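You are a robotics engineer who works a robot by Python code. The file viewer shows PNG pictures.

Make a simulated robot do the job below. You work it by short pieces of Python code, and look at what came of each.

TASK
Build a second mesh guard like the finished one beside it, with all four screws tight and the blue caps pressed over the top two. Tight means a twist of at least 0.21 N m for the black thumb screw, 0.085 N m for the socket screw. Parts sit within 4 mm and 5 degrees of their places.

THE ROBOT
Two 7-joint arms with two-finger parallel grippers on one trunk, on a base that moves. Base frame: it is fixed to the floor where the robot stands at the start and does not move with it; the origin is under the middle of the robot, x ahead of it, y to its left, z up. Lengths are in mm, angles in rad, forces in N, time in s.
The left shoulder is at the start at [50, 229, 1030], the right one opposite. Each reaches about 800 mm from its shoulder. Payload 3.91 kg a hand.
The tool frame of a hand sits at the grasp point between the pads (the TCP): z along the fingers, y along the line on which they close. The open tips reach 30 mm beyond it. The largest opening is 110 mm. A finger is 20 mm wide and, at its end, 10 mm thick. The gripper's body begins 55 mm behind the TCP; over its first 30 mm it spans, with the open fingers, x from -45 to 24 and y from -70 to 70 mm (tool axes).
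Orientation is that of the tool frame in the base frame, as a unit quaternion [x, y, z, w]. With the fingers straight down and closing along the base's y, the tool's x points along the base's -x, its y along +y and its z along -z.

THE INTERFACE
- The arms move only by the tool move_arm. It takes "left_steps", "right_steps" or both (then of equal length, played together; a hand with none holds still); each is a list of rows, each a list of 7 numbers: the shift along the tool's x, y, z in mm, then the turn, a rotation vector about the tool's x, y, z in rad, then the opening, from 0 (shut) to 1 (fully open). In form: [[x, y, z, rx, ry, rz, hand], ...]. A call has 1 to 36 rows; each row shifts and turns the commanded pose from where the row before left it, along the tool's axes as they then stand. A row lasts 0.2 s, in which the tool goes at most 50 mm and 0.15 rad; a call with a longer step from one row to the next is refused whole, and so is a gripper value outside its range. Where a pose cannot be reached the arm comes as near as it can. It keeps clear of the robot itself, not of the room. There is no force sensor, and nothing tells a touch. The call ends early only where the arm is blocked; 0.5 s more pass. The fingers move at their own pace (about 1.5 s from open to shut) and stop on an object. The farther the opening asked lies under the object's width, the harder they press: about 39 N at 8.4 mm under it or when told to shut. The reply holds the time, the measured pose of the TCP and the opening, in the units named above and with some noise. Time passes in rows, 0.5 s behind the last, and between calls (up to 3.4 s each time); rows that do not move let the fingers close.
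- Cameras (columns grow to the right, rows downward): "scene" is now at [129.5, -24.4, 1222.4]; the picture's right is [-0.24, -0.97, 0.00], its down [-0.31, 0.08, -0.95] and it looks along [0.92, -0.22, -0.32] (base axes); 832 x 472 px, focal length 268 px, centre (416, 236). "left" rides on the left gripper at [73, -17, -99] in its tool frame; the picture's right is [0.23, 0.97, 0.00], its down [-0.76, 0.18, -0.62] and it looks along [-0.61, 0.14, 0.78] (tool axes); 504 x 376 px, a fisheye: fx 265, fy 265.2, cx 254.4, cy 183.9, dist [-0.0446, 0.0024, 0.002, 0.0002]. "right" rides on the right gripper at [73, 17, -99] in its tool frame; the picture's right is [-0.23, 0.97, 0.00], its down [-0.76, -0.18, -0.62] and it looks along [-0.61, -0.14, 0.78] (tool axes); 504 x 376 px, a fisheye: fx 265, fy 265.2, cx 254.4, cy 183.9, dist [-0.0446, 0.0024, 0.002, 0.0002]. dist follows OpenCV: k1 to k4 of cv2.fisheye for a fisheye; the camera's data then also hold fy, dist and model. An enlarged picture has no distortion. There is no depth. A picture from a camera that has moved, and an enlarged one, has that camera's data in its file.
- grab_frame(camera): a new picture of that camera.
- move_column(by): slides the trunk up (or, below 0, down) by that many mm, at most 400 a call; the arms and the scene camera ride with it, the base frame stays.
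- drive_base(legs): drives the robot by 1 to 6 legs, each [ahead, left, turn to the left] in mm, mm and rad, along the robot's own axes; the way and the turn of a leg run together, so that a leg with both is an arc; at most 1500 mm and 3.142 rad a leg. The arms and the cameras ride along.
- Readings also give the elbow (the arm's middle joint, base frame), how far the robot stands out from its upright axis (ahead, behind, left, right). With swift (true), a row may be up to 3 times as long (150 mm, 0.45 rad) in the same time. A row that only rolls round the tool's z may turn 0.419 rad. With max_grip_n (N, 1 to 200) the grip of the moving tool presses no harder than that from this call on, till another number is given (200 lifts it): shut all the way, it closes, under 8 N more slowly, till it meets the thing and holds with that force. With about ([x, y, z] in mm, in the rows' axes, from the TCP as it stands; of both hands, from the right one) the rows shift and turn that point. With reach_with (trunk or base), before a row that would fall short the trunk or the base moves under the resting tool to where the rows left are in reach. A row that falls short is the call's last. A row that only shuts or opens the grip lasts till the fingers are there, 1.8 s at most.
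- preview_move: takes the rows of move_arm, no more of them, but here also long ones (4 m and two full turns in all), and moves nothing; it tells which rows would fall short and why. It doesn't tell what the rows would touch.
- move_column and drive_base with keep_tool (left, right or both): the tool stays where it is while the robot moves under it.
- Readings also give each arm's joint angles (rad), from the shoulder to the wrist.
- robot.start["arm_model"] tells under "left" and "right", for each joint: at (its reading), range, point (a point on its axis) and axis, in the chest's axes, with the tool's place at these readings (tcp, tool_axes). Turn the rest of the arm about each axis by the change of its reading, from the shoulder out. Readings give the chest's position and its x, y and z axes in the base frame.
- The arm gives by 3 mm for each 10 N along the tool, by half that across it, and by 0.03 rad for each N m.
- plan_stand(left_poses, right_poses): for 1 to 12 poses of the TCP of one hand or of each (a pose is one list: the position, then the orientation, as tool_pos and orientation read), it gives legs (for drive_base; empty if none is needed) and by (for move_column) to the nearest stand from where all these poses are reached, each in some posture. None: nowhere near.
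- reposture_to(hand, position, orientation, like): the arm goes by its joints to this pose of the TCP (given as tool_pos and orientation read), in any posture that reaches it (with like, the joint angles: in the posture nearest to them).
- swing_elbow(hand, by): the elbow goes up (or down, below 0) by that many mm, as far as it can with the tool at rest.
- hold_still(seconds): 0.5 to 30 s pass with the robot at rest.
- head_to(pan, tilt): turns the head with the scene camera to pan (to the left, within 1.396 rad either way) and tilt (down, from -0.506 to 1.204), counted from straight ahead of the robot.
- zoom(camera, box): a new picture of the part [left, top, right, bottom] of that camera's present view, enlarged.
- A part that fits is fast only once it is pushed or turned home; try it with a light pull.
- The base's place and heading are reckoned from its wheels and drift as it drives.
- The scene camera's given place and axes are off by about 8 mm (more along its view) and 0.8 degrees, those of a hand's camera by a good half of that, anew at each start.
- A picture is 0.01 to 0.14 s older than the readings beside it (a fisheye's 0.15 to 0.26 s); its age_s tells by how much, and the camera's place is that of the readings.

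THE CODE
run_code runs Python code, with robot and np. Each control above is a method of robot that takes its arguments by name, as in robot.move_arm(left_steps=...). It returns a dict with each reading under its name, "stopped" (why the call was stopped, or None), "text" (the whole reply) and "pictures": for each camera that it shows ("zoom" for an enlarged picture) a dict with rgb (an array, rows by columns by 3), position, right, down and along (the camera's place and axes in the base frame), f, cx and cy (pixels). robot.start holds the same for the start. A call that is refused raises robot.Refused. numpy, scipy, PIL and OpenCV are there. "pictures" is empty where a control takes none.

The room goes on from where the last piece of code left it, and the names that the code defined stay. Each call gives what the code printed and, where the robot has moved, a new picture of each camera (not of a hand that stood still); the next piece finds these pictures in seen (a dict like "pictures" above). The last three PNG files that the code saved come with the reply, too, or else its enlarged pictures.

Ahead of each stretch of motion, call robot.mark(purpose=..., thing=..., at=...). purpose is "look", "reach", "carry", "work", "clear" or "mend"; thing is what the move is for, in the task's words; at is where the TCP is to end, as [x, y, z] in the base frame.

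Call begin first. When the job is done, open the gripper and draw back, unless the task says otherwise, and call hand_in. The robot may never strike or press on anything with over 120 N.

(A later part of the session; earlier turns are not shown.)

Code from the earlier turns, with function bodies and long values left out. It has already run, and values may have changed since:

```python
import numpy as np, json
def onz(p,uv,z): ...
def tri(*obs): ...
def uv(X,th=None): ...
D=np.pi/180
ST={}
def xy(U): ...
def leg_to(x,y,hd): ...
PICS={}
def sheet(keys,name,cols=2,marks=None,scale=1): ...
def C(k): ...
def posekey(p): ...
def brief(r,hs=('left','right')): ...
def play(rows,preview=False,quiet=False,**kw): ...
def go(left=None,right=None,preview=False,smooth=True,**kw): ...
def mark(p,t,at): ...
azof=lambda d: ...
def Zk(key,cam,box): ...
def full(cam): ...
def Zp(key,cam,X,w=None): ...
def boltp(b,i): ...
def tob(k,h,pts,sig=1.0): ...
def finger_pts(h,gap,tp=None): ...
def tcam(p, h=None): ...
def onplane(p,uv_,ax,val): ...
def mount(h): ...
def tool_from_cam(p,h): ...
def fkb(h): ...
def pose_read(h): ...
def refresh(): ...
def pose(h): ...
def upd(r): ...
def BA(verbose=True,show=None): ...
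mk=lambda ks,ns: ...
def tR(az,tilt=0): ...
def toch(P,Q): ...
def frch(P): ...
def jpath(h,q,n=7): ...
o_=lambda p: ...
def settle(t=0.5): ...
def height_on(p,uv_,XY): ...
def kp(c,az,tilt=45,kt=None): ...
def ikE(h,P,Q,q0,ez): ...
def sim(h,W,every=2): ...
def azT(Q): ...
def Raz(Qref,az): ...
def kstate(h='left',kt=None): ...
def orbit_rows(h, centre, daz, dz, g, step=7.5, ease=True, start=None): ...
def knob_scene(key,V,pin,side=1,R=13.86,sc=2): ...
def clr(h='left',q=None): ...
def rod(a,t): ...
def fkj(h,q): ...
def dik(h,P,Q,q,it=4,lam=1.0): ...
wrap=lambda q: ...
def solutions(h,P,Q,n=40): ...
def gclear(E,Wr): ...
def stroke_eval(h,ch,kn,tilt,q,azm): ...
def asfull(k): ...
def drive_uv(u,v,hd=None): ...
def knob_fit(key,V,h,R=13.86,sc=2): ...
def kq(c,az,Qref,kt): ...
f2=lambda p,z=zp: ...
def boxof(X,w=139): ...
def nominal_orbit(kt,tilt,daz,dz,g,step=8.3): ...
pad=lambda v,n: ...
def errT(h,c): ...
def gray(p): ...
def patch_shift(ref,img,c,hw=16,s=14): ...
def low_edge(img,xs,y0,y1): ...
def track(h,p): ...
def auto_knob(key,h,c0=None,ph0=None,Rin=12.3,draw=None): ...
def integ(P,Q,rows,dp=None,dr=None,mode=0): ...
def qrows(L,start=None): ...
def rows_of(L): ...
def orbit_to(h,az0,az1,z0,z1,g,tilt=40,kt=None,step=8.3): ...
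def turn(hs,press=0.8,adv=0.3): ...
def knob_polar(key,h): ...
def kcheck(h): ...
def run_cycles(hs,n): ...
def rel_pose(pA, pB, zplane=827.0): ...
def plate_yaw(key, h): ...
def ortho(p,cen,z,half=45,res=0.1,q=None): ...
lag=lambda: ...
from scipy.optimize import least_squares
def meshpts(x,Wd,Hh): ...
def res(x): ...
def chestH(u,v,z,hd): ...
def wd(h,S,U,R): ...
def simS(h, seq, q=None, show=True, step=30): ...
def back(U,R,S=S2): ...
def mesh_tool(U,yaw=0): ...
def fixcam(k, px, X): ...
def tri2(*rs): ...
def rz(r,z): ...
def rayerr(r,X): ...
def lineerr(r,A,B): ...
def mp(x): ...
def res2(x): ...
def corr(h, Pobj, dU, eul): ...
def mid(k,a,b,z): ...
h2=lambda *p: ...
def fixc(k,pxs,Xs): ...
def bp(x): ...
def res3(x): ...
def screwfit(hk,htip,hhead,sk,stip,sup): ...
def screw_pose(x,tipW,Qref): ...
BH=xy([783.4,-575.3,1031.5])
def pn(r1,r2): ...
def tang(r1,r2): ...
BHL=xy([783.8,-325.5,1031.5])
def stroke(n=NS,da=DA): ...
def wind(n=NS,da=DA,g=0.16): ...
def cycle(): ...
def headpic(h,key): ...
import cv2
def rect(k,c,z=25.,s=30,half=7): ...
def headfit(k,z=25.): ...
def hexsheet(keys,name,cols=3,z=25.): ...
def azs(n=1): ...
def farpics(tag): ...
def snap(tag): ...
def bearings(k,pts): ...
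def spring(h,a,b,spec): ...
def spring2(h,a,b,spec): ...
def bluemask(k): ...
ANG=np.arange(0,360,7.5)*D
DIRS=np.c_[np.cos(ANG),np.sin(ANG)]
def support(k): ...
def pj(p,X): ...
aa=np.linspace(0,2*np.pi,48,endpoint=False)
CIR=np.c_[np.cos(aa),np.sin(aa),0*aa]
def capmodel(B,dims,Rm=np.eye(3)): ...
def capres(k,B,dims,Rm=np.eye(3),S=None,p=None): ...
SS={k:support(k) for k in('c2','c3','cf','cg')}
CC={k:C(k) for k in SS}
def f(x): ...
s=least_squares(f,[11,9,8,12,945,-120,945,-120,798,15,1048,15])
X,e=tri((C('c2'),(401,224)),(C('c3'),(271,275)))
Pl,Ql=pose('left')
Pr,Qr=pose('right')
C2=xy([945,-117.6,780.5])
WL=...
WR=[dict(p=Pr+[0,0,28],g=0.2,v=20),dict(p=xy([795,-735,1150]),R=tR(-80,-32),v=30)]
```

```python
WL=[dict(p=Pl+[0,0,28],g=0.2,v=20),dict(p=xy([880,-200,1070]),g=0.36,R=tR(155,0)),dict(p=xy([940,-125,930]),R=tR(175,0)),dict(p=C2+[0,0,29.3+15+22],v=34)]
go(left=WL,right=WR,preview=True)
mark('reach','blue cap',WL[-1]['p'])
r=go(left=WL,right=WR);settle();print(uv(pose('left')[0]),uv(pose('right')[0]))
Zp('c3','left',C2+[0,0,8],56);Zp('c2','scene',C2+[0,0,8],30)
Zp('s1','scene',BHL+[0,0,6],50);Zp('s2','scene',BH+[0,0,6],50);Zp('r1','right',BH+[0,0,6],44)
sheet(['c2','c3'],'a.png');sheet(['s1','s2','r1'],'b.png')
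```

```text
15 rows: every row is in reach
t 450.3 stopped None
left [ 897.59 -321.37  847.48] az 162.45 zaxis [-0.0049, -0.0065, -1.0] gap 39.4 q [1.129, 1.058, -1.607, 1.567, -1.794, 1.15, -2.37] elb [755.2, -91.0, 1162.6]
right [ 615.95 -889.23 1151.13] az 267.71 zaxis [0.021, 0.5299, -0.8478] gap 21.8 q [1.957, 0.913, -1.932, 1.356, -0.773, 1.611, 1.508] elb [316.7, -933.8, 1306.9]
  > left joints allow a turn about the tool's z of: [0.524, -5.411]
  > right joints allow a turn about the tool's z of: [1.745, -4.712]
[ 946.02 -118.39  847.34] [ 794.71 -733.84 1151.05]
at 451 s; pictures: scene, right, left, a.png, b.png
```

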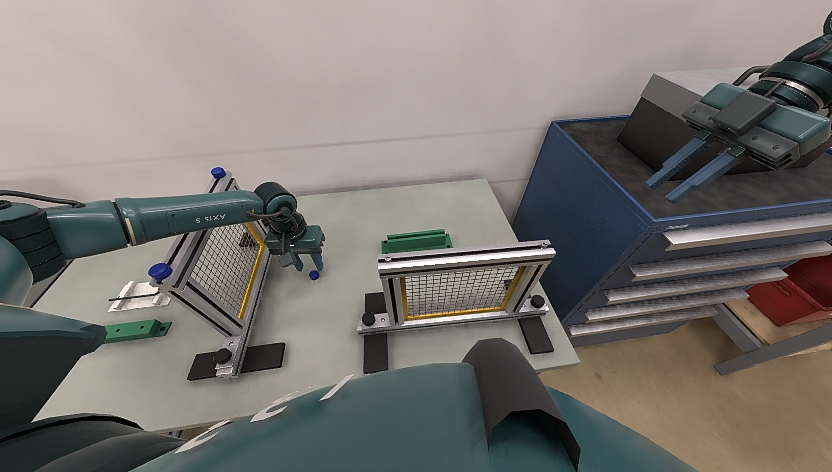

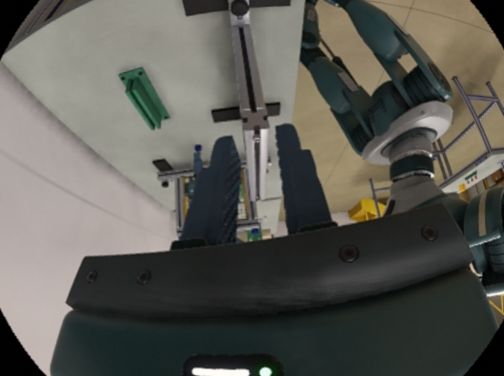

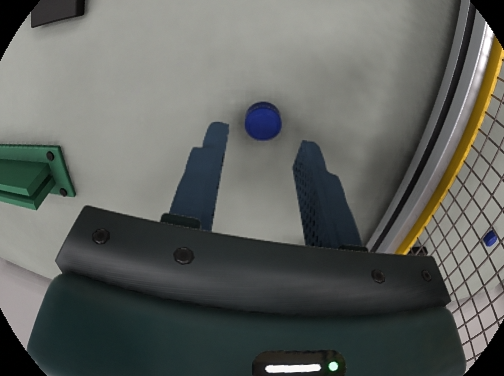

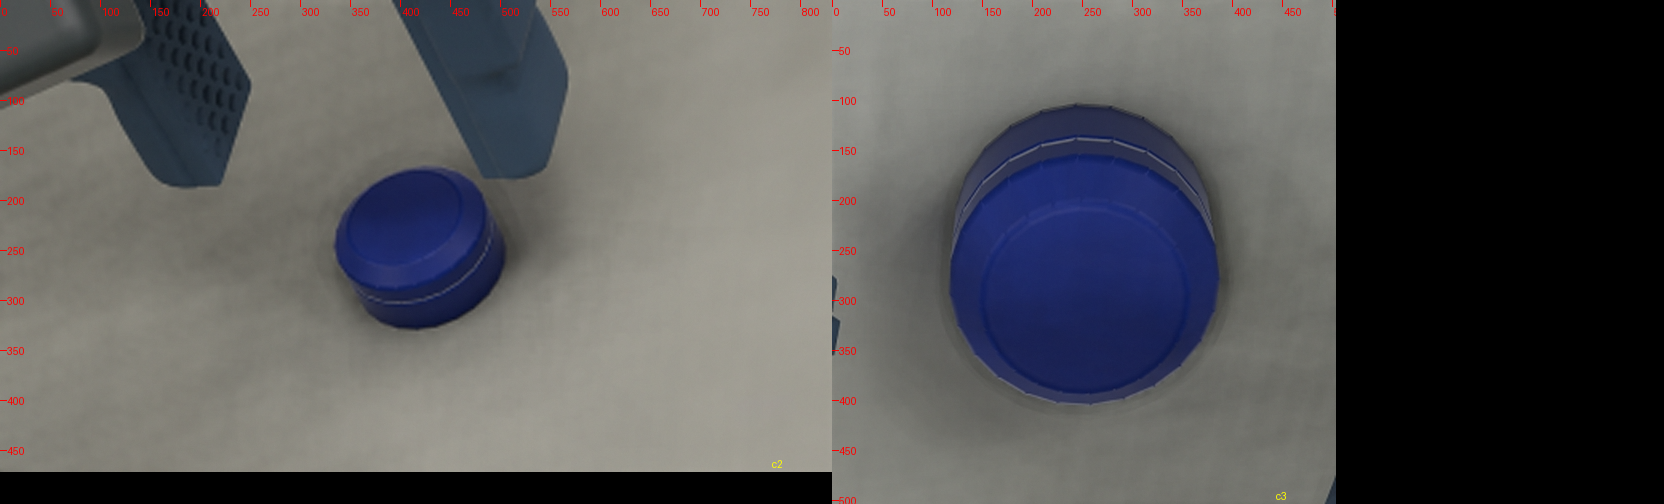

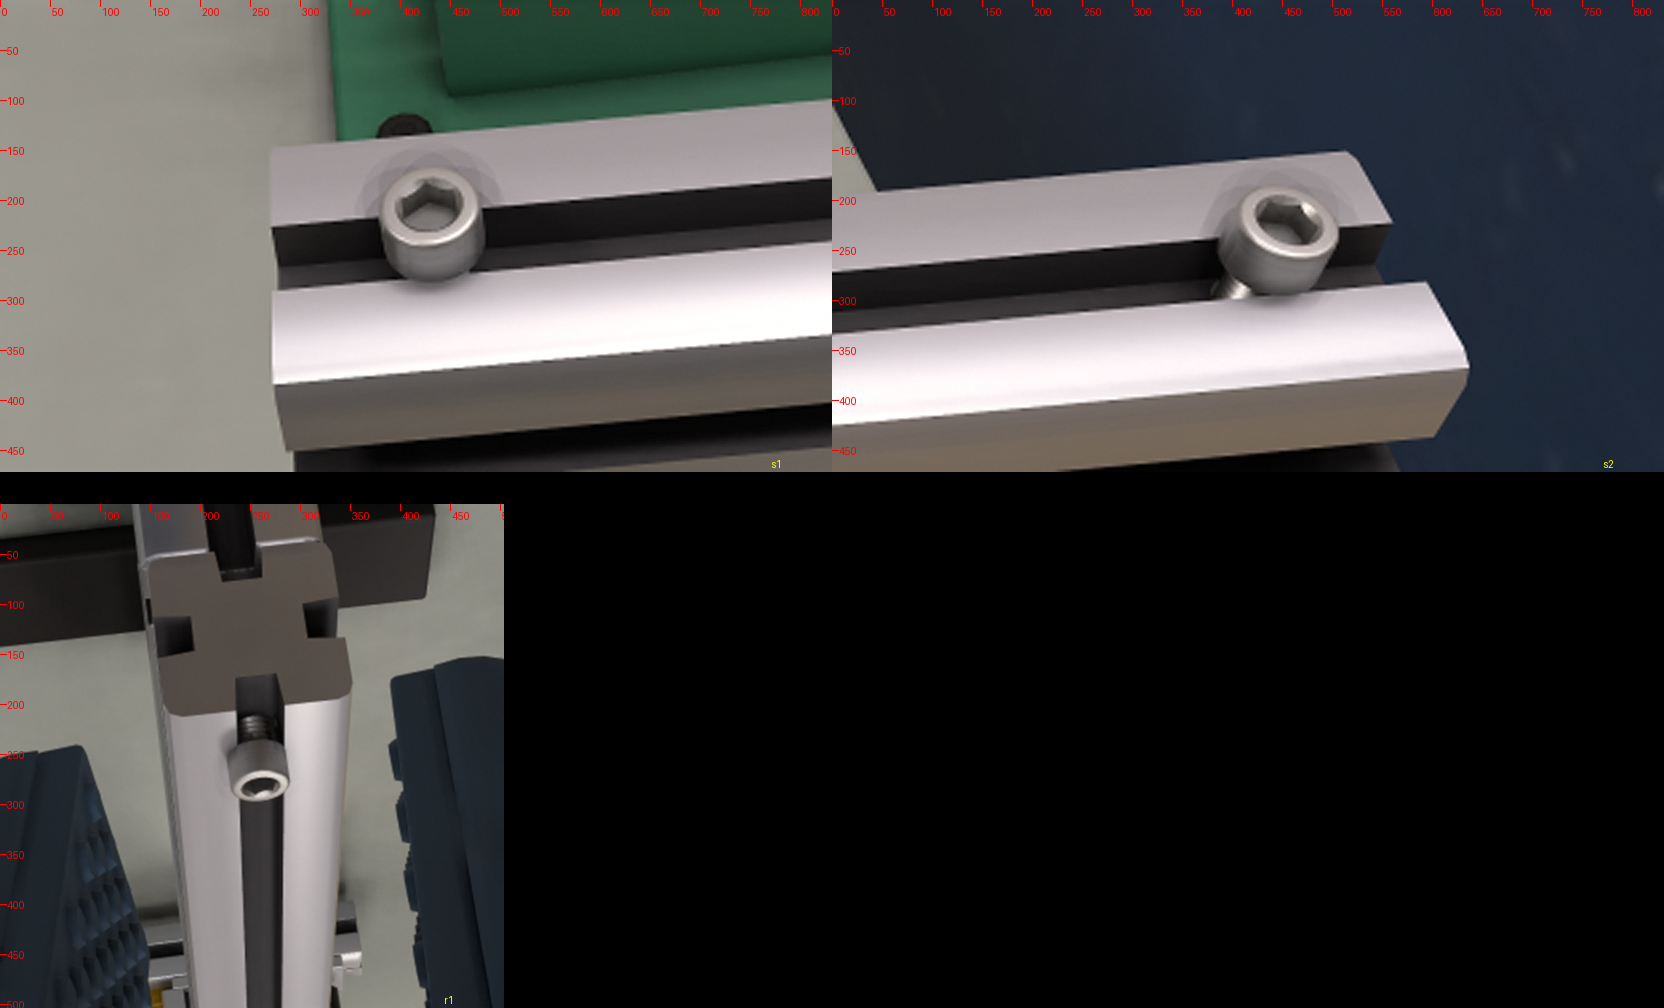

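```python
print(uv(ST['left_elbow']))
mark('reach','blue cap',pose('left')[0])
r=upd(robot.swing_elbow(hand='left',by=90));brief(r,['left']);settle();print(uv(ST['left_elbow']),uv(pose('left')[0]))
Zp('c3','left',C2+[0,0,8],56);Zp('c1','left',xy([1049,250,788]),40);Zp('cf','scene',xy([798,15,1075]),139)
sheet(['c3','c1'],'a.png');sheet(['cf'],'b.png')
```

```text
[ 756.9    75.55 1162.6 ]
t 452.5 stopped None
left [ 897.47 -321.65  847.53] az 162.52 zaxis [-0.0042, -0.0072, -1.0] gap 39.4 q [1.716, 0.881, -2.484, 1.567, -1.429, 0.77, -2.347] elb [784.9, -141.1, 1251.4]
[ 798.28   32.43 1248.1 ] [ 946.08 -118.67  847.54]
at 453 s; pictures: scene, a.png, b.png
```

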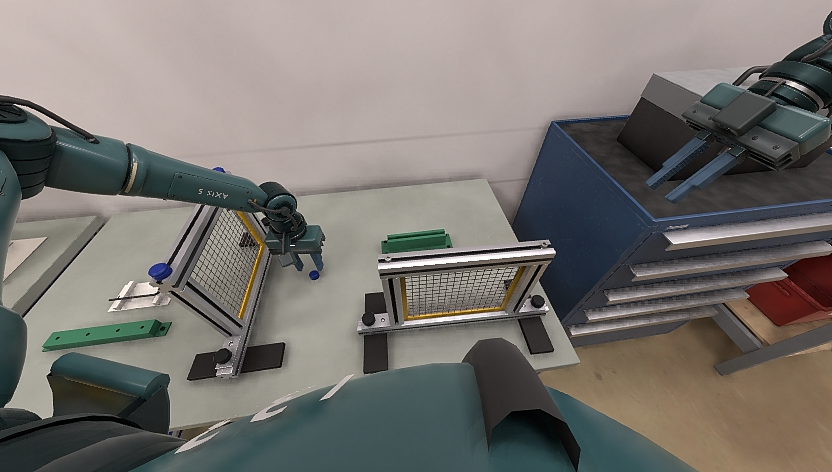

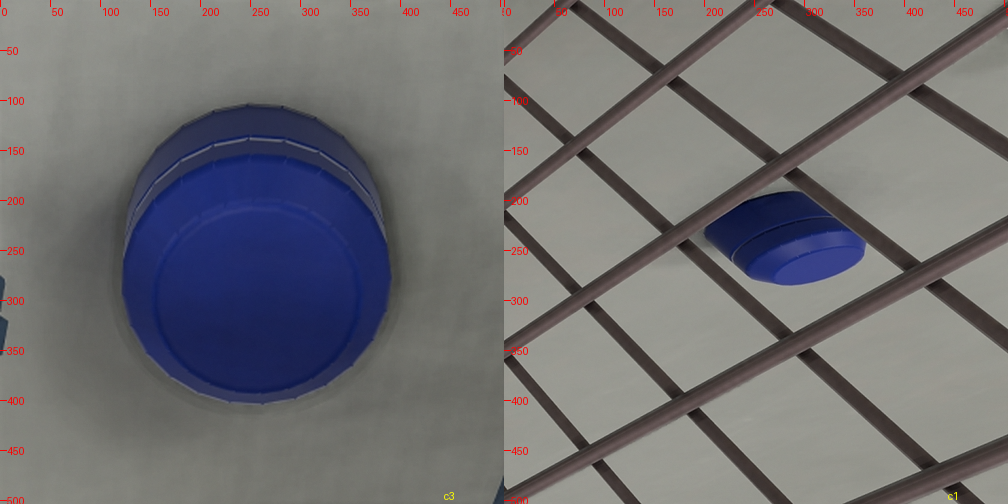

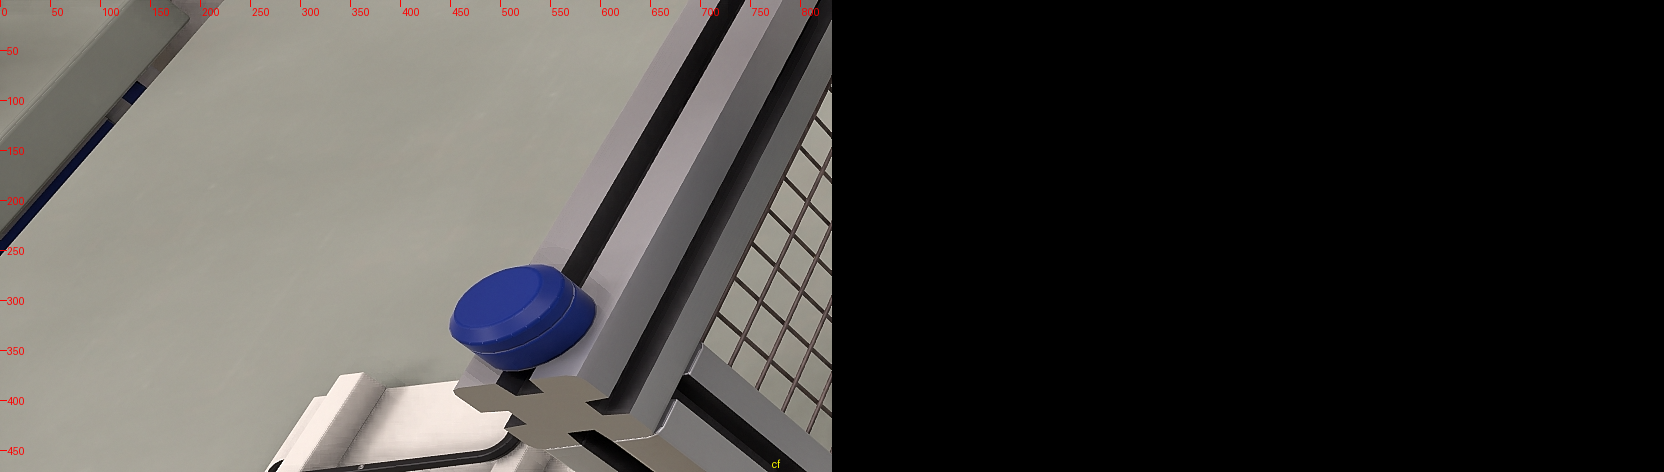

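```python
def bluemask(k):
    im=cv2.GaussianBlur(PICS[k]['rgb'].astype(np.float32),(0,0),0.8);R_,G_,B_=im[...,0],im[...,1],im[...,2]
    m=((B_>1.28*G_)&(B_>1.28*R_)&(G_<1.32*R_+3)&(B_>25)).astype(np.uint8);m=cv2.morphologyEx(m,cv2.MORPH_CLOSE,np.ones((9,9),np.uint8))
    n,lab,st,_=cv2.connectedComponentsWithStats(m);i=1+st[1:,4].argmax();return lab==i
SS={k:support(k) for k in('c2','c3','c1')};CC={k:C(k) for k in SS}
def f(x): return np.concatenate([capres(k,xy([x[4+2*i],x[5+2*i],780.5]),x[:4],S=SS[k],p=CC[k]) for i,k in enumerate(('c2','c3'))])
s=least_squares(f,[11,9,8,12,945,-120,945,-120],loss='soft_l1',f_scale=.3);print(s.x,np.sqrt((s.fun.reshape(2,-1)**2).mean(1)))
DIM=s.x[:4];C2h=xy([s.x[6],s.x[7],780.5])
print('top centre',uv(height_on(C('c3'),(257,300),C2h)), 'top radius',np.linalg.norm(onz(C('c3'),(154,300),795)-onz(C('c3'),(360,300),795))/2)
s=least_squares(lambda x:capres('c1',xy([x[0],x[1],780.5]),DIM,S=SS['c1'],p=CC['c1']),[1049,250],loss='soft_l1',f_scale=.3);print(s.x,np.sqrt((s.fun**2).mean()))
C1=xy([*s.x,780.5])
```

```text
[  11.88   11.58    9.11   13.94  945.43 -117.37  945.2  -117.68] [0.09 0.09]
top centre [ 945.19 -117.62  795.01] top radius 8.969817973662424
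[1049.34  248.66] 0.7651823182088152
at 453 s; pictures: none, as the robot has not moved
```

```python
SL=onz(C('s1'),(431,206),1043.5);SR=onz(C('s2'),(457,221),1043.5);print(uv(SL),uv(SR))
print('bar ends',uv((onz(C('s1'),(271,228),1037.5)+onz(C('s1'),(272,292),1037.5))/2),uv((onz(C('s2'),(561,222),1037.5)+onz(C('s2'),(594,282),1037.5))/2))
PC=C2h+[0,0,3.5+29.3];mark('reach','blue cap',PC)
r=go(left=[dict(p=PC,R=tR(175,0),v=13)],quiet=True);print(uv(pose('left')[0]),uv(ST['left_elbow']))
r=play({'left':[[0,0,0,0,0,0,0]]},max_grip_n=200,quiet=True);settle();print(ST['left_finger_gap'],uv(pose('left')[0]))
P,Q=pose('left');Zp('c3','left',P+Q@[0,0,26],60);Zp('c2','scene',C2+[0,0,8],30);sheet(['c2','c3'],'a.png')
```

```text
[ 783.79 -326.25 1043.5 ] [ 782.76 -575.61 1043.5 ]
bar ends [ 783.63 -310.26 1037.5 ] [ 782.01 -590.03 1037.5 ]
[ 945.77 -117.2   813.46] [ 800.14   31.   1222.5 ]
22.0 [ 945.93 -117.42  813.58]
at 455 s; pictures: scene, left, a.png
```

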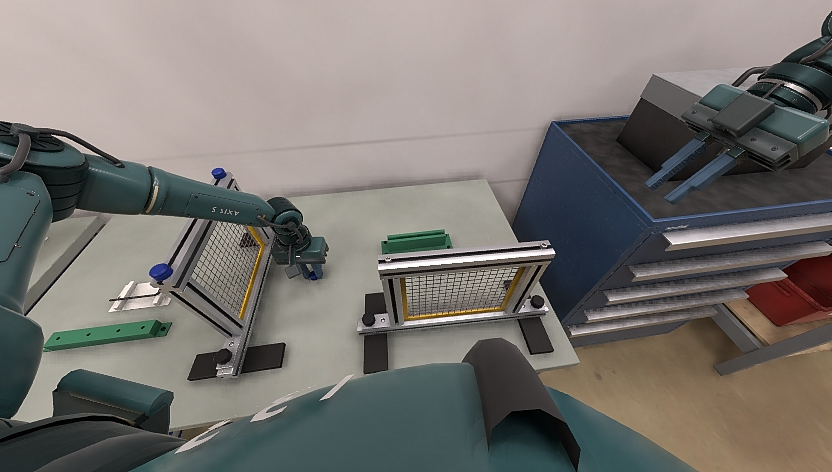

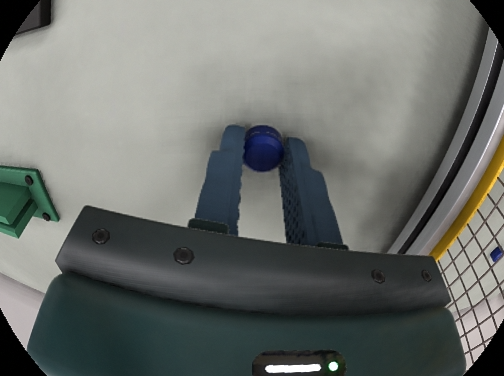

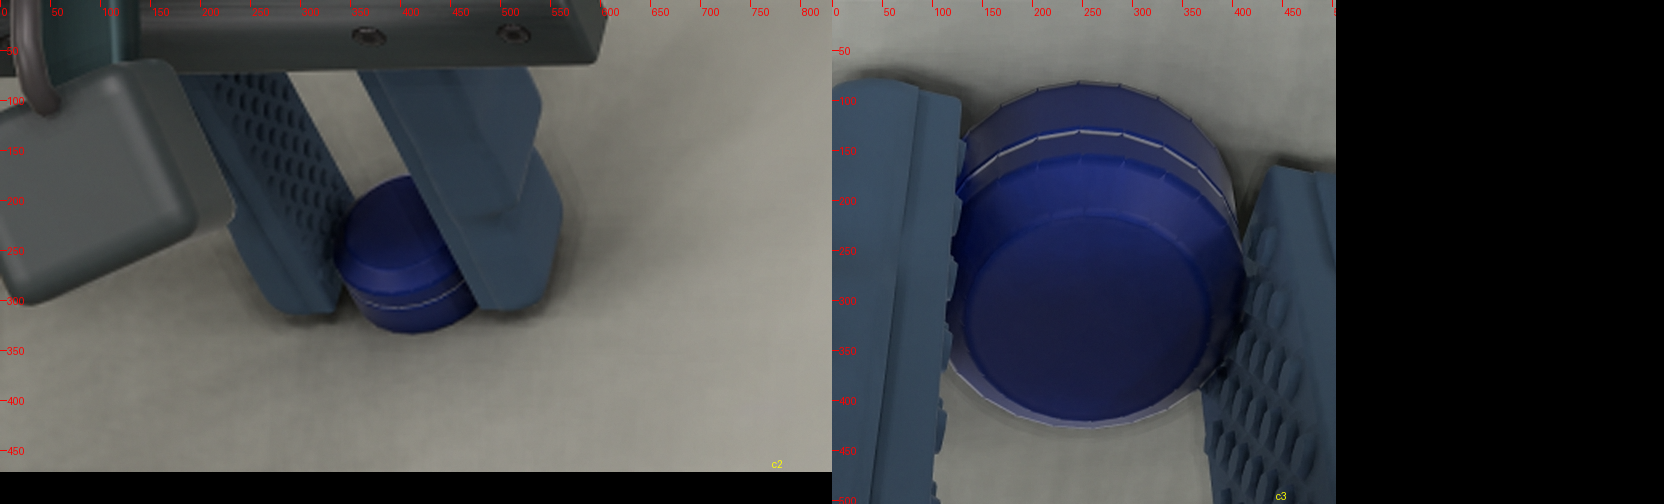

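```python
t=tcam(PICS['c3']);ct=onz(t,(256,316),19);print(ct)
Qc=tR(160,0);Pc=xy([783.8,-326.2,1048.5])-Qc@[ct[0],ct[1],33]
W=[dict(p=P+[0,0,40],v=22),dict(p=xy([905,-175,1010])),dict(p=xy([825,-275,1100]),R=Qc),dict(p=Pc+[0,0,14],v=30),dict(p=Pc,v=9)]
go(left=W,preview=True)
mark('carry','blue cap',Pc)
r=go(left=W);settle();print(uv(pose('left')[0]))
Zp('l1','left',SL+[0,0,6],66);Zp('s1','scene',SL+[0,0,4],56);Zp('r1','right',SL+[0,0,4],24)
sheet(['s1'],'a.png',cols=1,scale=2);sheet(['l1'],'b.png',cols=1,scale=2);sheet(['r1'],'c.png',cols=1,scale=2)
```

```text
[-0.27  0.17 19.  ]
17 rows: every row is in reach
t 459.3 stopped None
left [ 693.76 -489.33 1081.45] az 147.36 zaxis [0.0038, 0.0046, -1.0] gap 22.0 q [1.948, 0.653, -1.852, 2.159, -1.346, 1.375, -1.749] elb [787.0, -210.1, 1326.4]
  > left joints allow a turn about the tool's z of: [1.222, -5.061]
[ 783.71 -327.07 1081.83]
at 460 s; pictures: scene, left, a.png, b.png, c.png
```

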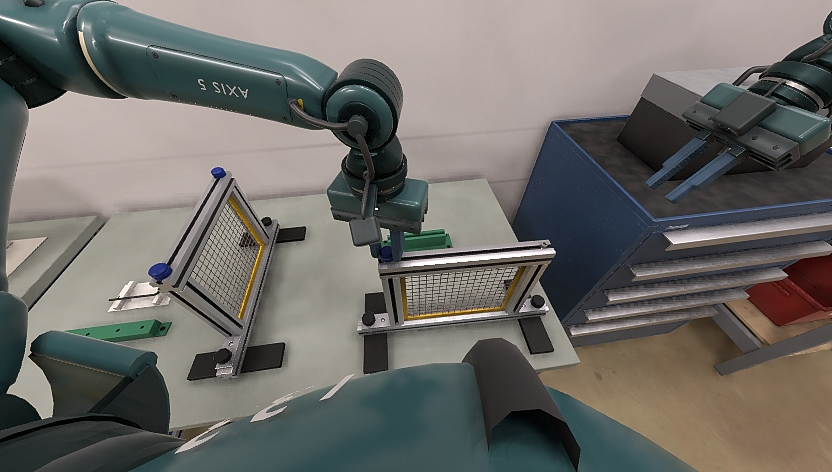

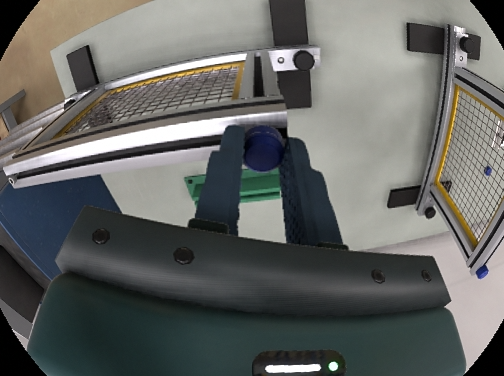

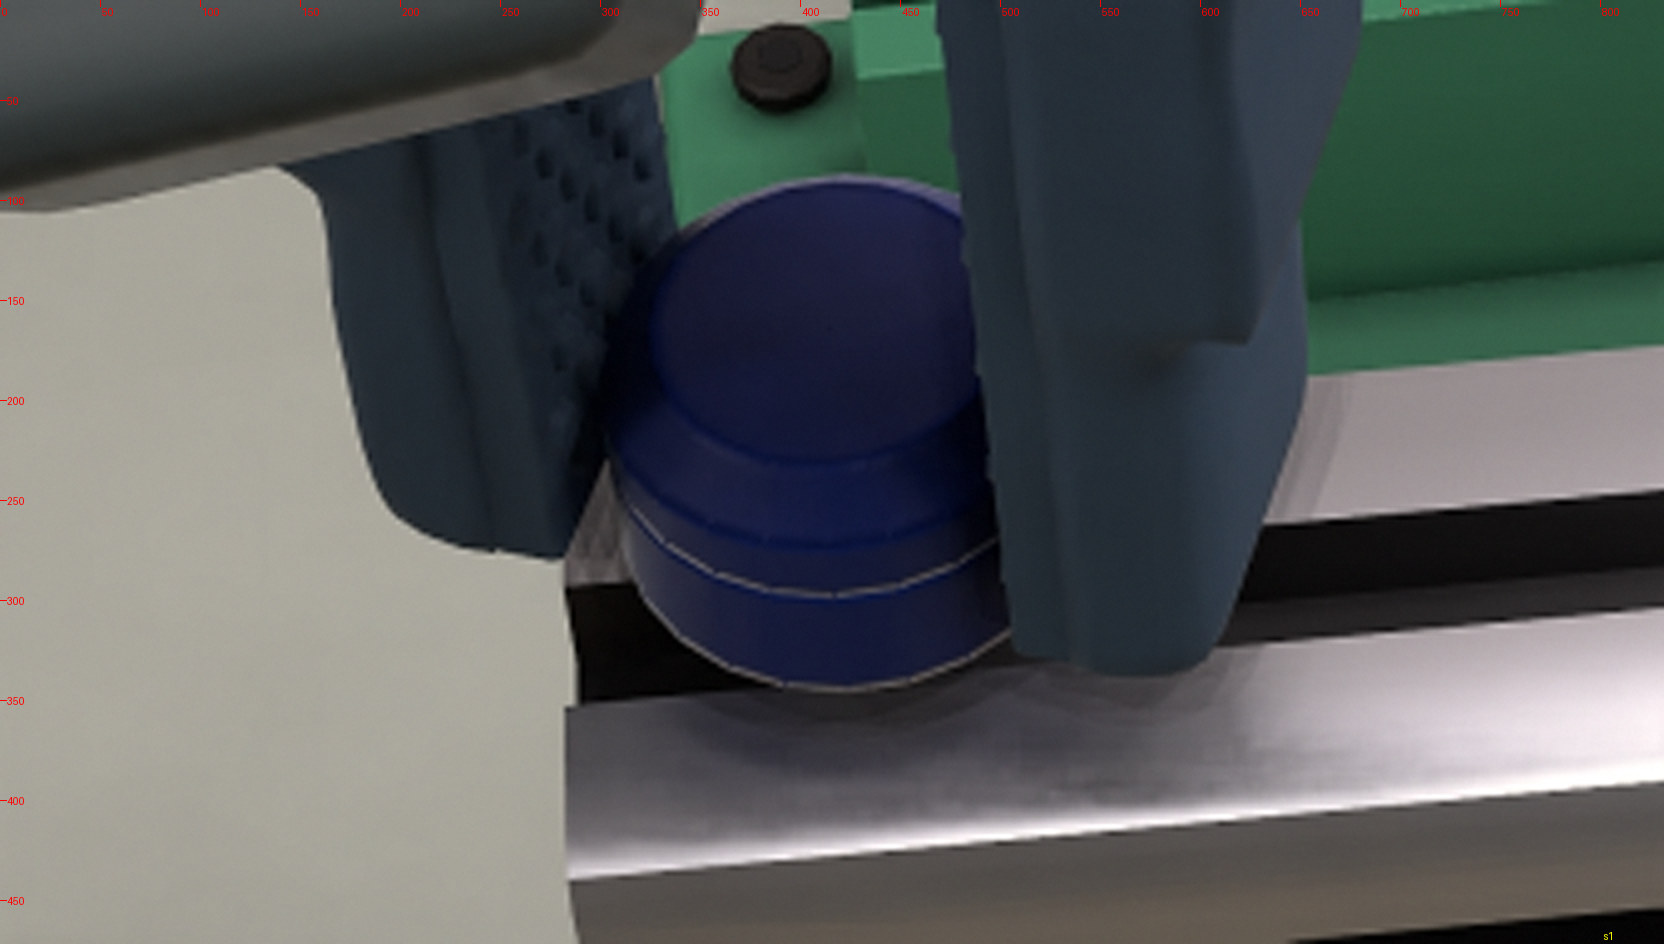

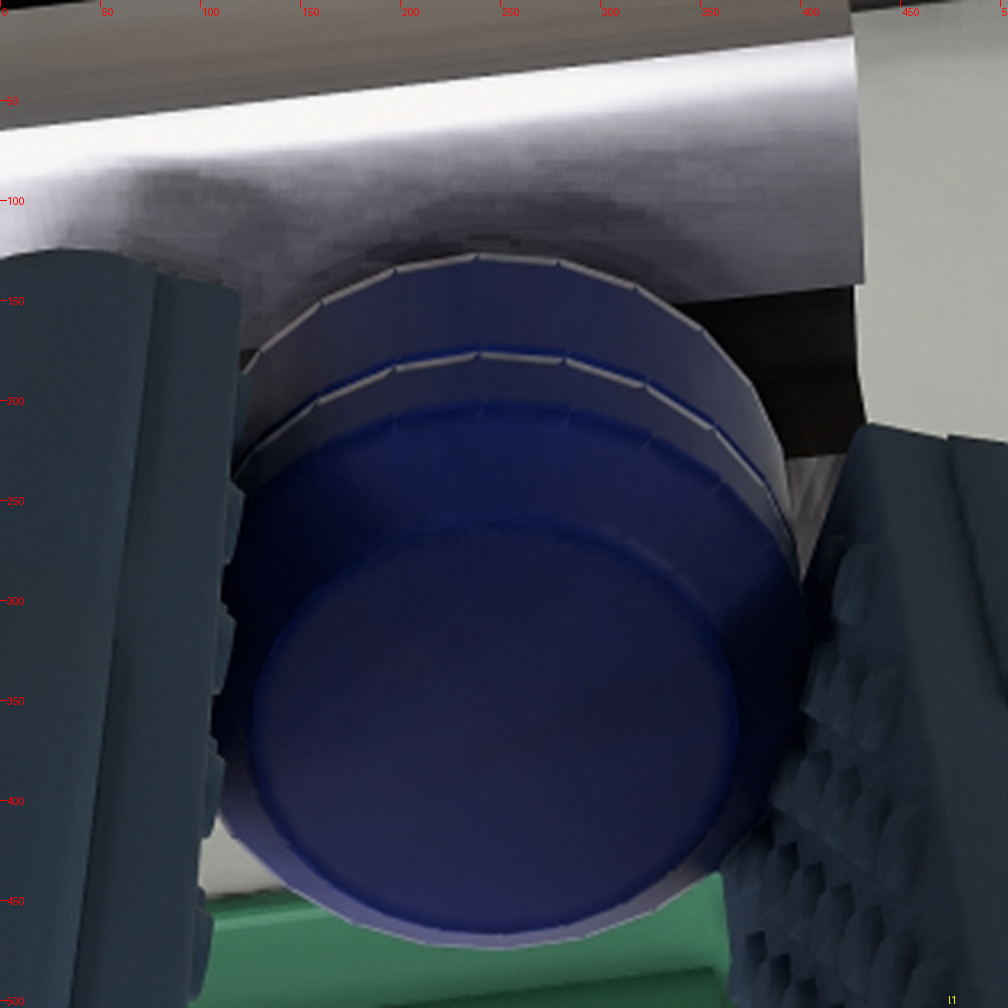

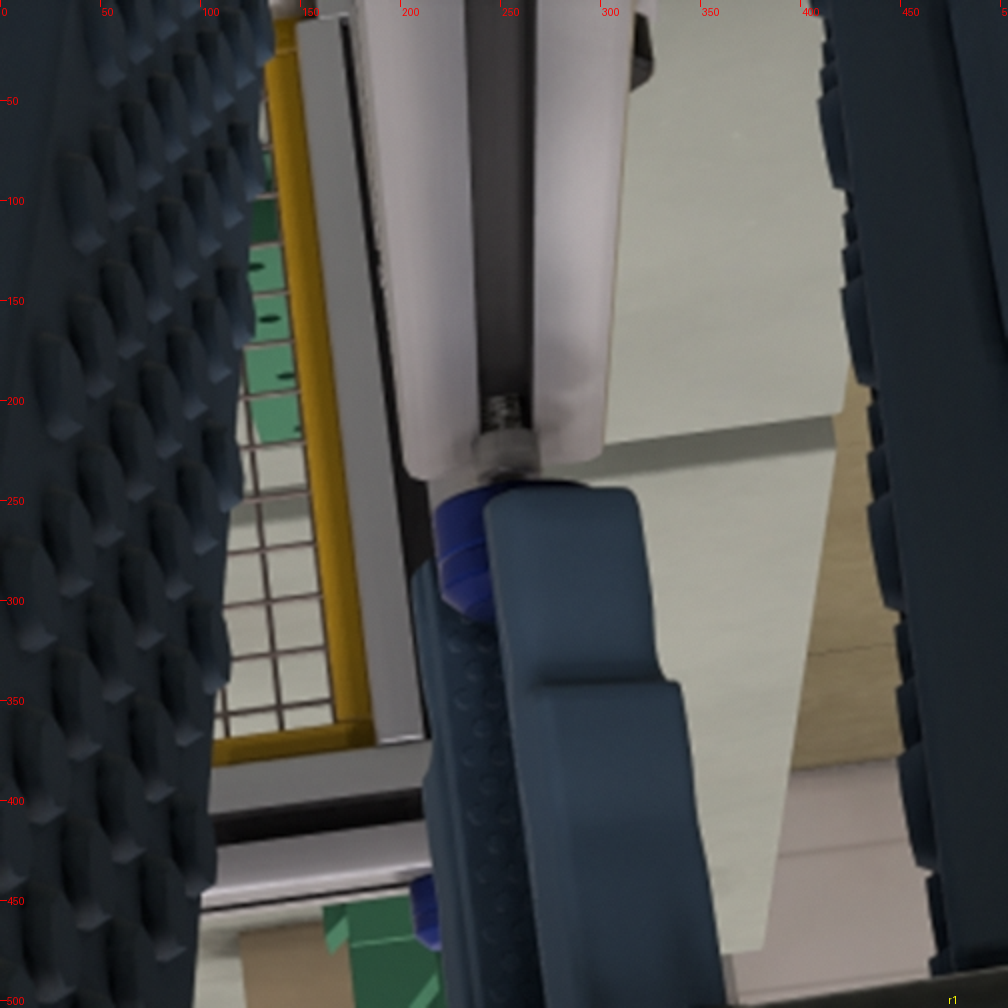

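```python
SL=xy([783.8,-326.25,1043.5]);EL=xy([783.63,-310.26,1037.5])
ss=fixc('s1',[h2(565,587),h2(566,708)],[EL+xy([4,0,0]),EL+xy([-4,0,0])]);ll=fixc('l1',[h2(865,283)],[EL+xy([-4,0,0])]);rr=fixc('r1',[h2(506,452)],[SL+[0,0,-3]])
def circ(rf,pxs,z):
    Pp=np.array([uv(rz(rf(h2(*p)),z))[:2] for p in pxs]);A=np.c_[2*Pp,np.ones(len(Pp))];x=np.linalg.lstsq(A,(Pp**2).sum(1),rcond=None)[0];return x[:2]-uv(SL)[:2],round(float(np.sqrt(x[2]+x[:2]@x[:2])),2)
for zb in (1047.5,1048.5,1049.5):
    print(zb,'scene top',circ(ss,[(651,322),(820,463),(845,181),(700,418),(950,425),(710,226),(950,208)],zb+14),'scene bottom',circ(ss,[(625,560),(684,640),(783,684),(905,683),(1005,635)],zb),
      '\n   hand top',circ(ll,[(253,725),(740,725),(497,523),(497,935),(320,870),(680,865),(330,575),(665,575)],zb+14),'hand bottom',circ(ll,[(260,352),(394,270),(477,254),(635,287),(751,384)],zb))
o,d=rr(h2(434,515));X=o+d*((SL-o)@xy([0,1,0]))/(d@xy([0,1,0]));print('right cam back edge',uv(X)-uv(SL))
print(uv(pose('left')[0]+pose('left')[1]@[ct[0],ct[1],33])-uv(SL))
```

```text
s1 fix mm 0.1534372864711566
l1 fix mm 1.2937649144862178
r1 fix mm 1.8333942641594707
1047.5 scene top (array([ 0.73, -0.27]), 9.02) scene bottom (array([ 0.17, -0.01]), 12.07) 
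   hand top (array([ 0.39, -0.27]), 9.06) hand bottom (array([-0.22, -0.17]), 11.98)
1048.5 scene top (array([-0.07, -0.33]), 8.99) scene bottom (array([-0.6 , -0.07]), 12.04) 
   hand top (array([-0.25, -0.23]), 8.98) hand bottom (array([-0.79, -0.14]), 11.88)
1049.5 scene top (array([-0.87, -0.4 ]), 8.96) scene bottom (array([-1.37, -0.13]), 12.0) 
   hand top (array([-0.9 , -0.18]), 8.9) hand bottom (array([-1.36, -0.1 ]), 11.79)
right cam back edge [11.41 -0.    5.04]
[ 0.31 -0.57  5.33]
at 460 s; pictures: none, as the robot has not moved
```

```python
P0,Q0=pose('left');d=xy([0.4,0.2,0])
mark('work','blue cap',P0+d+[0,0,-13])
r=go(left=[dict(p=P0+d+[0,0,-3]),dict(p=P0+d+[0,0,-13],n=4)],smooth=False,quiet=True);settle();print(uv(P0),uv(pose('left')[0]))
Zp('l1','left',SL+[0,0,2],66);Zp('s1','scene',SL+[0,0,2],56);Zp('r1','right',SL+[0,0,2],24)
sheet(['s1'],'a.png',cols=1,scale=2);sheet(['l1','r1'],'b.png')
```

```text
[ 783.71 -327.07 1081.83] [ 783.36 -325.27 1073.5 ]
at 461 s; pictures: scene, left, a.png, b.png
```

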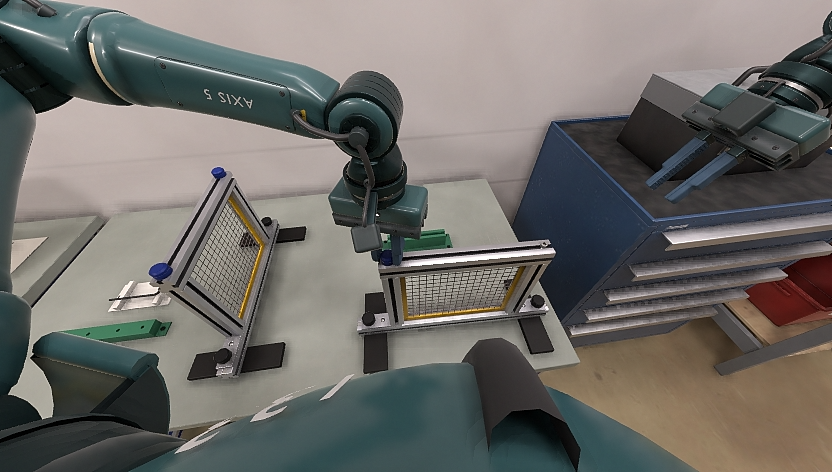

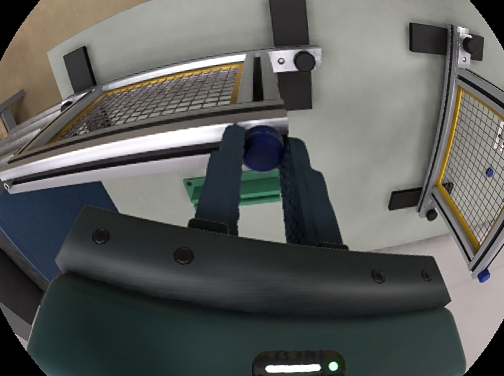

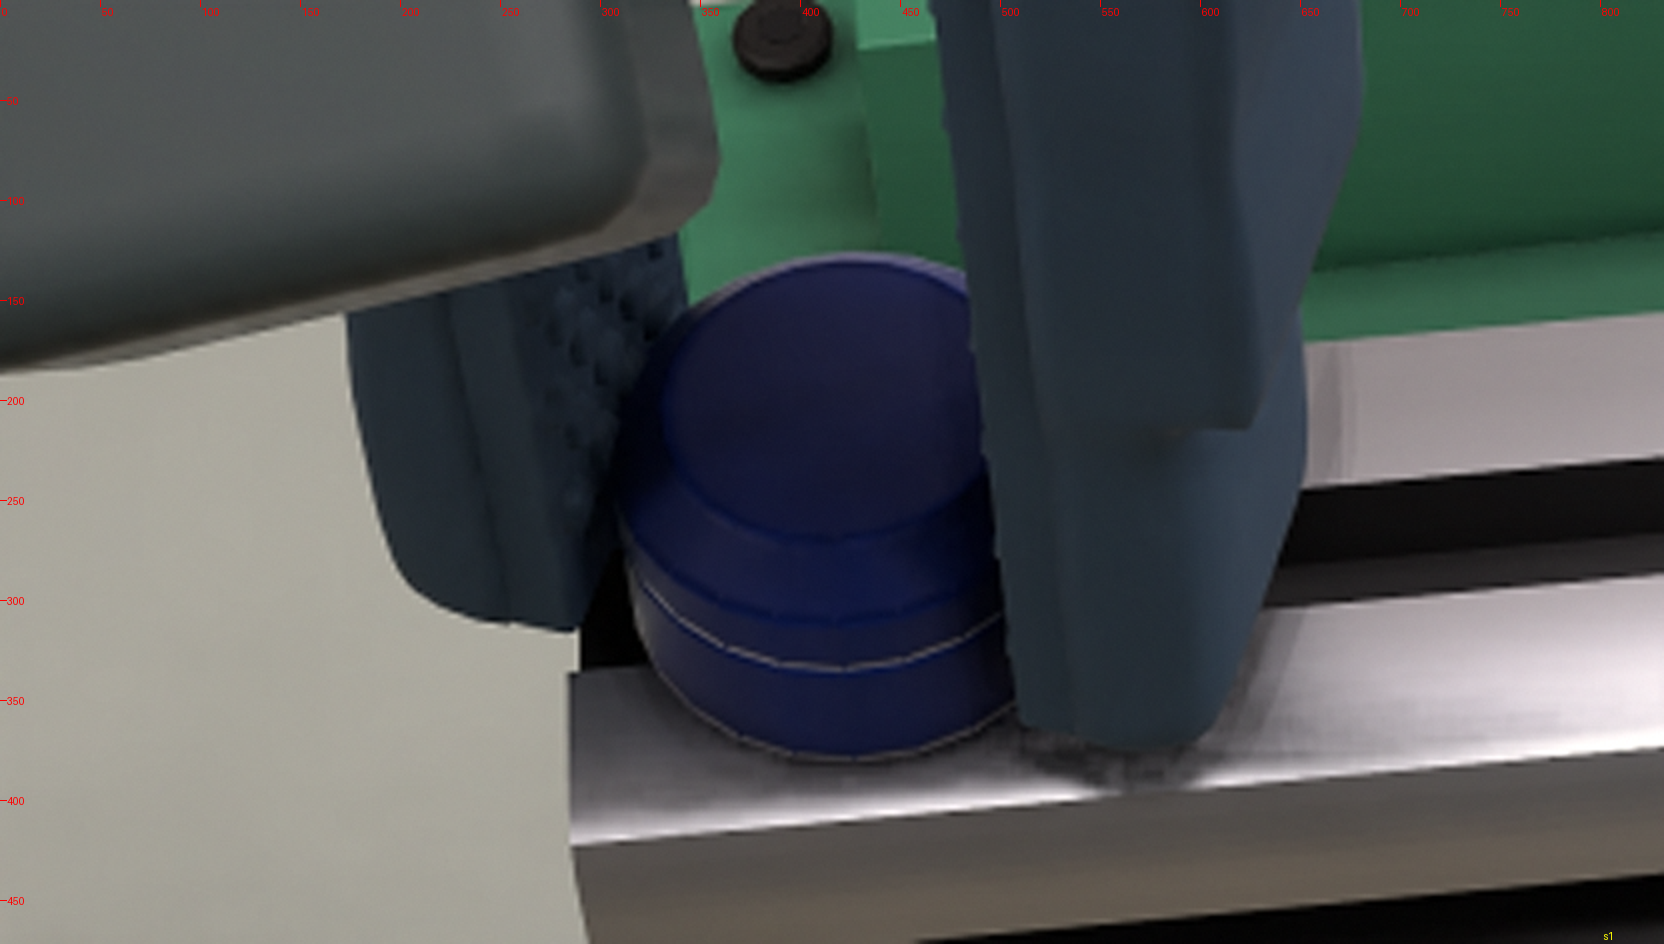

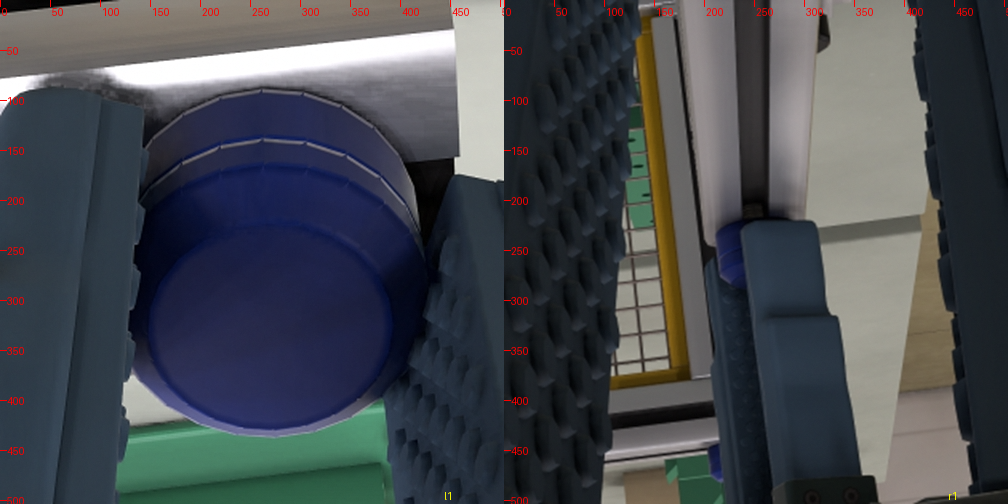

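```python
def capz(k,ref,refX,pts,dz,Sx):
    rf=fixc(k,[h2(*p) for p in ref],refX)
    def f(z):
        Pp=np.array([rz(rf(h2(*p)),z[0]+dz)[:2] for p in pts]);return np.linalg.norm(Pp-Sx[:2],axis=1)-(11.95 if dz==0 else 9.0)
    s=least_squares(f,[1040]);return round(s.x[0]-1037.5,2),np.round(s.fun,2)
print(capz('s1',[(568,674)],[EL+xy([-4,0,0])],[(645,660),(740,738),(845,759),(950,738),(1012,708)],0,SL))
mark('work','blue cap',P0+d+[0,0,-19])
r=play({'left':[[0,0,2,0,0,0,0]]*3},quiet=True);settle();print(uv(P0),uv(pose('left')[0]))
Zp('l1','left',SL+[0,0,2],66);Zp('s1','scene',SL+[0,0,2],56);Zp('r1','right',SL+[0,0,2],24)
sheet(['s1'],'a.png',cols=1,scale=2);sheet(['l1','r1'],'b.png')
```

```text
s1 fix mm 0.2498373883728191
(np.float64(0.88), array([ 0.74,  0.25,  0.01, -0.25, -0.14]))
[ 783.71 -327.07 1081.83] [ 783.64 -326.35 1072.8 ]
at 463 s; pictures: scene, a.png, b.png
```

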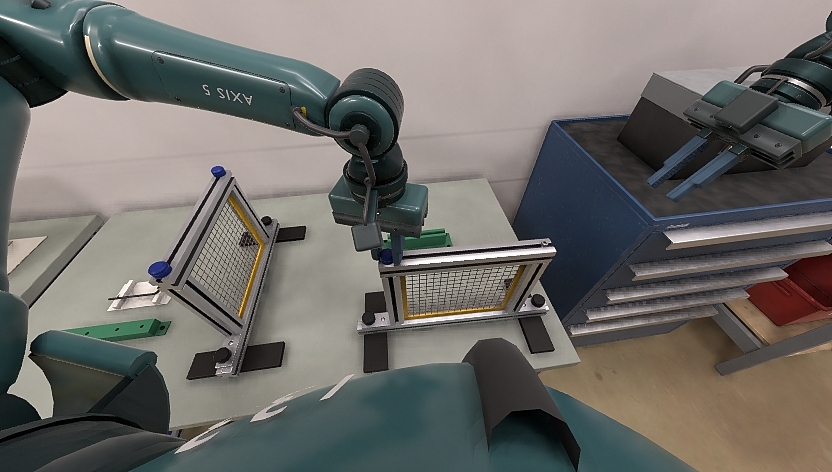

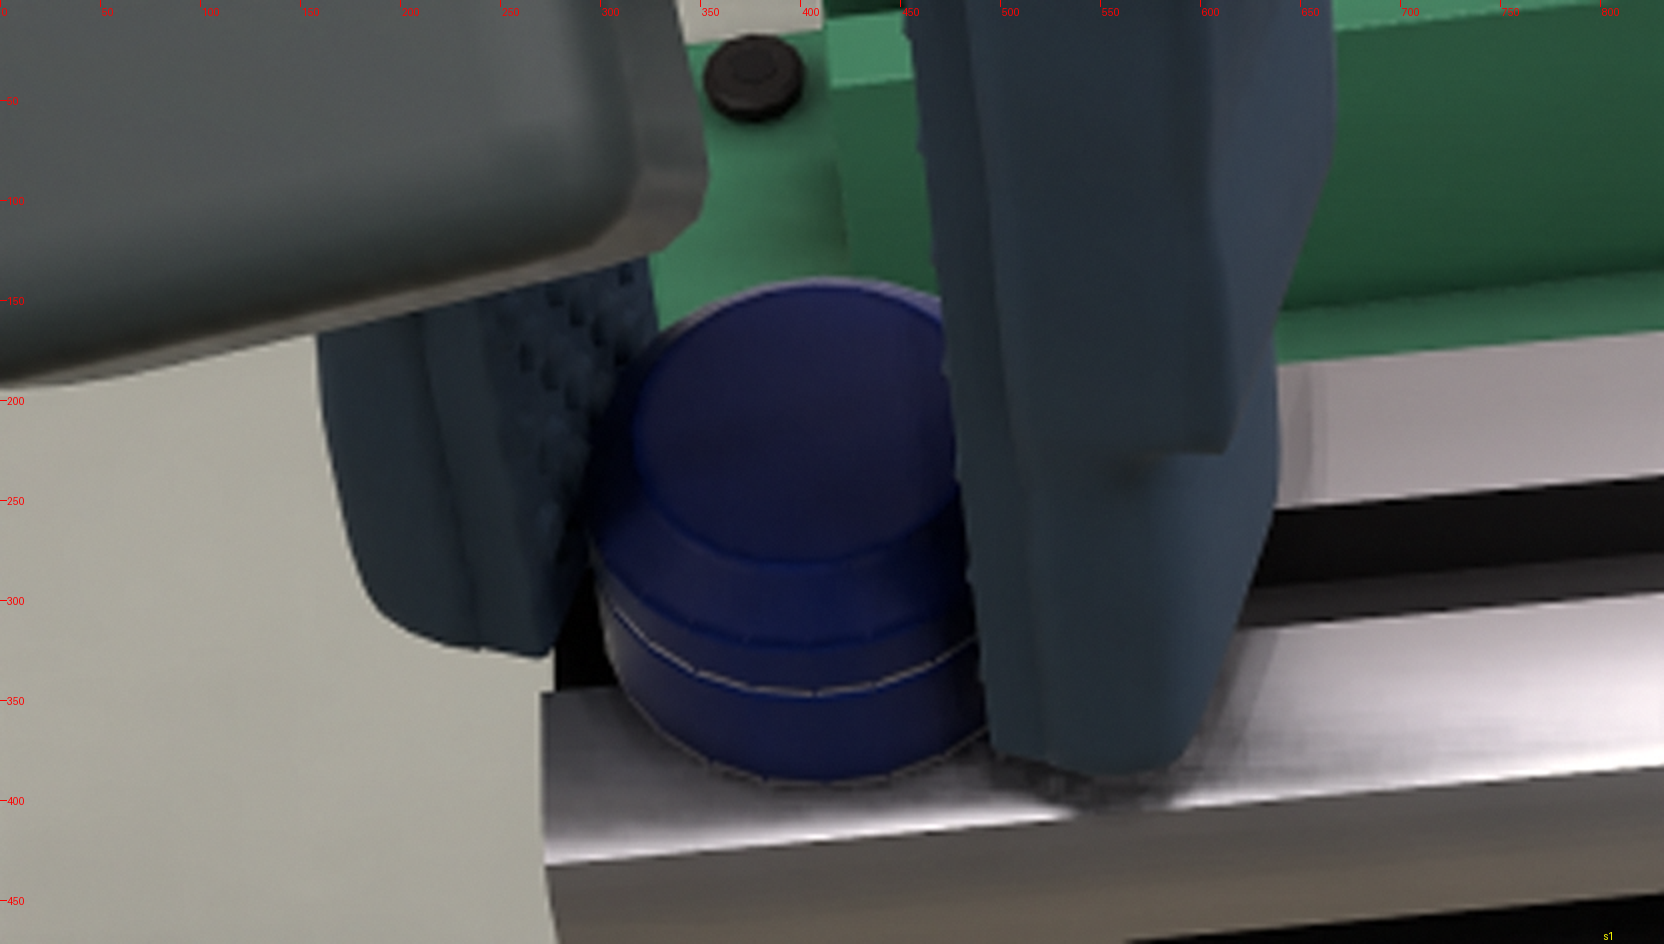

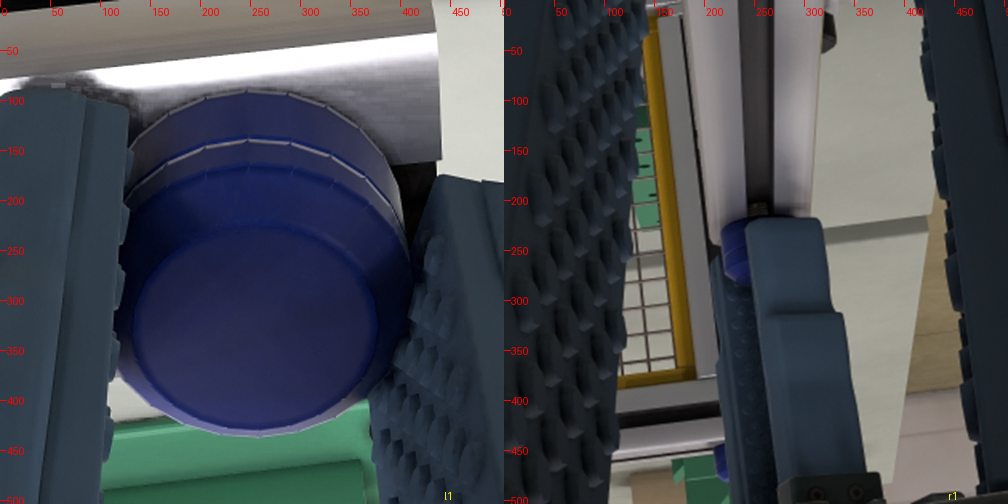

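```python
print(capz('s1',[(541,694)],[EL+xy([-4,0,0])],[(618,685),(712,763),(817,784),(922,763),(985,730)],0,SL))
mark('work','blue cap',P0+d+[0,0,-8.4])
r=play({'left':[[0,0,-4.2,0,0,0,0],[0,0,-4.2,0,0,0,0],[0,0,-1.1,0,0,0,0],[0,0,-1.1,0,0,0,0]]},quiet=True);settle();print(uv(P0),uv(pose('left')[0]))
Zp('l1','left',SL+[0,0,2],66);Zp('s1','scene',SL+[0,0,2],56);Zp('r1','right',SL+[0,0,2],24)
sheet(['s1'],'a.png',cols=1,scale=2);sheet(['l1','r1'],'b.png')
```

```text
s1 fix mm 0.29346236604957593
(np.float64(0.51), array([ 0.81,  0.36,  0.07, -0.26, -0.32]))
[ 783.71 -327.07 1081.83] [ 784.7  -325.78 1073.48]
at 465 s; pictures: scene, a.png, b.png
```

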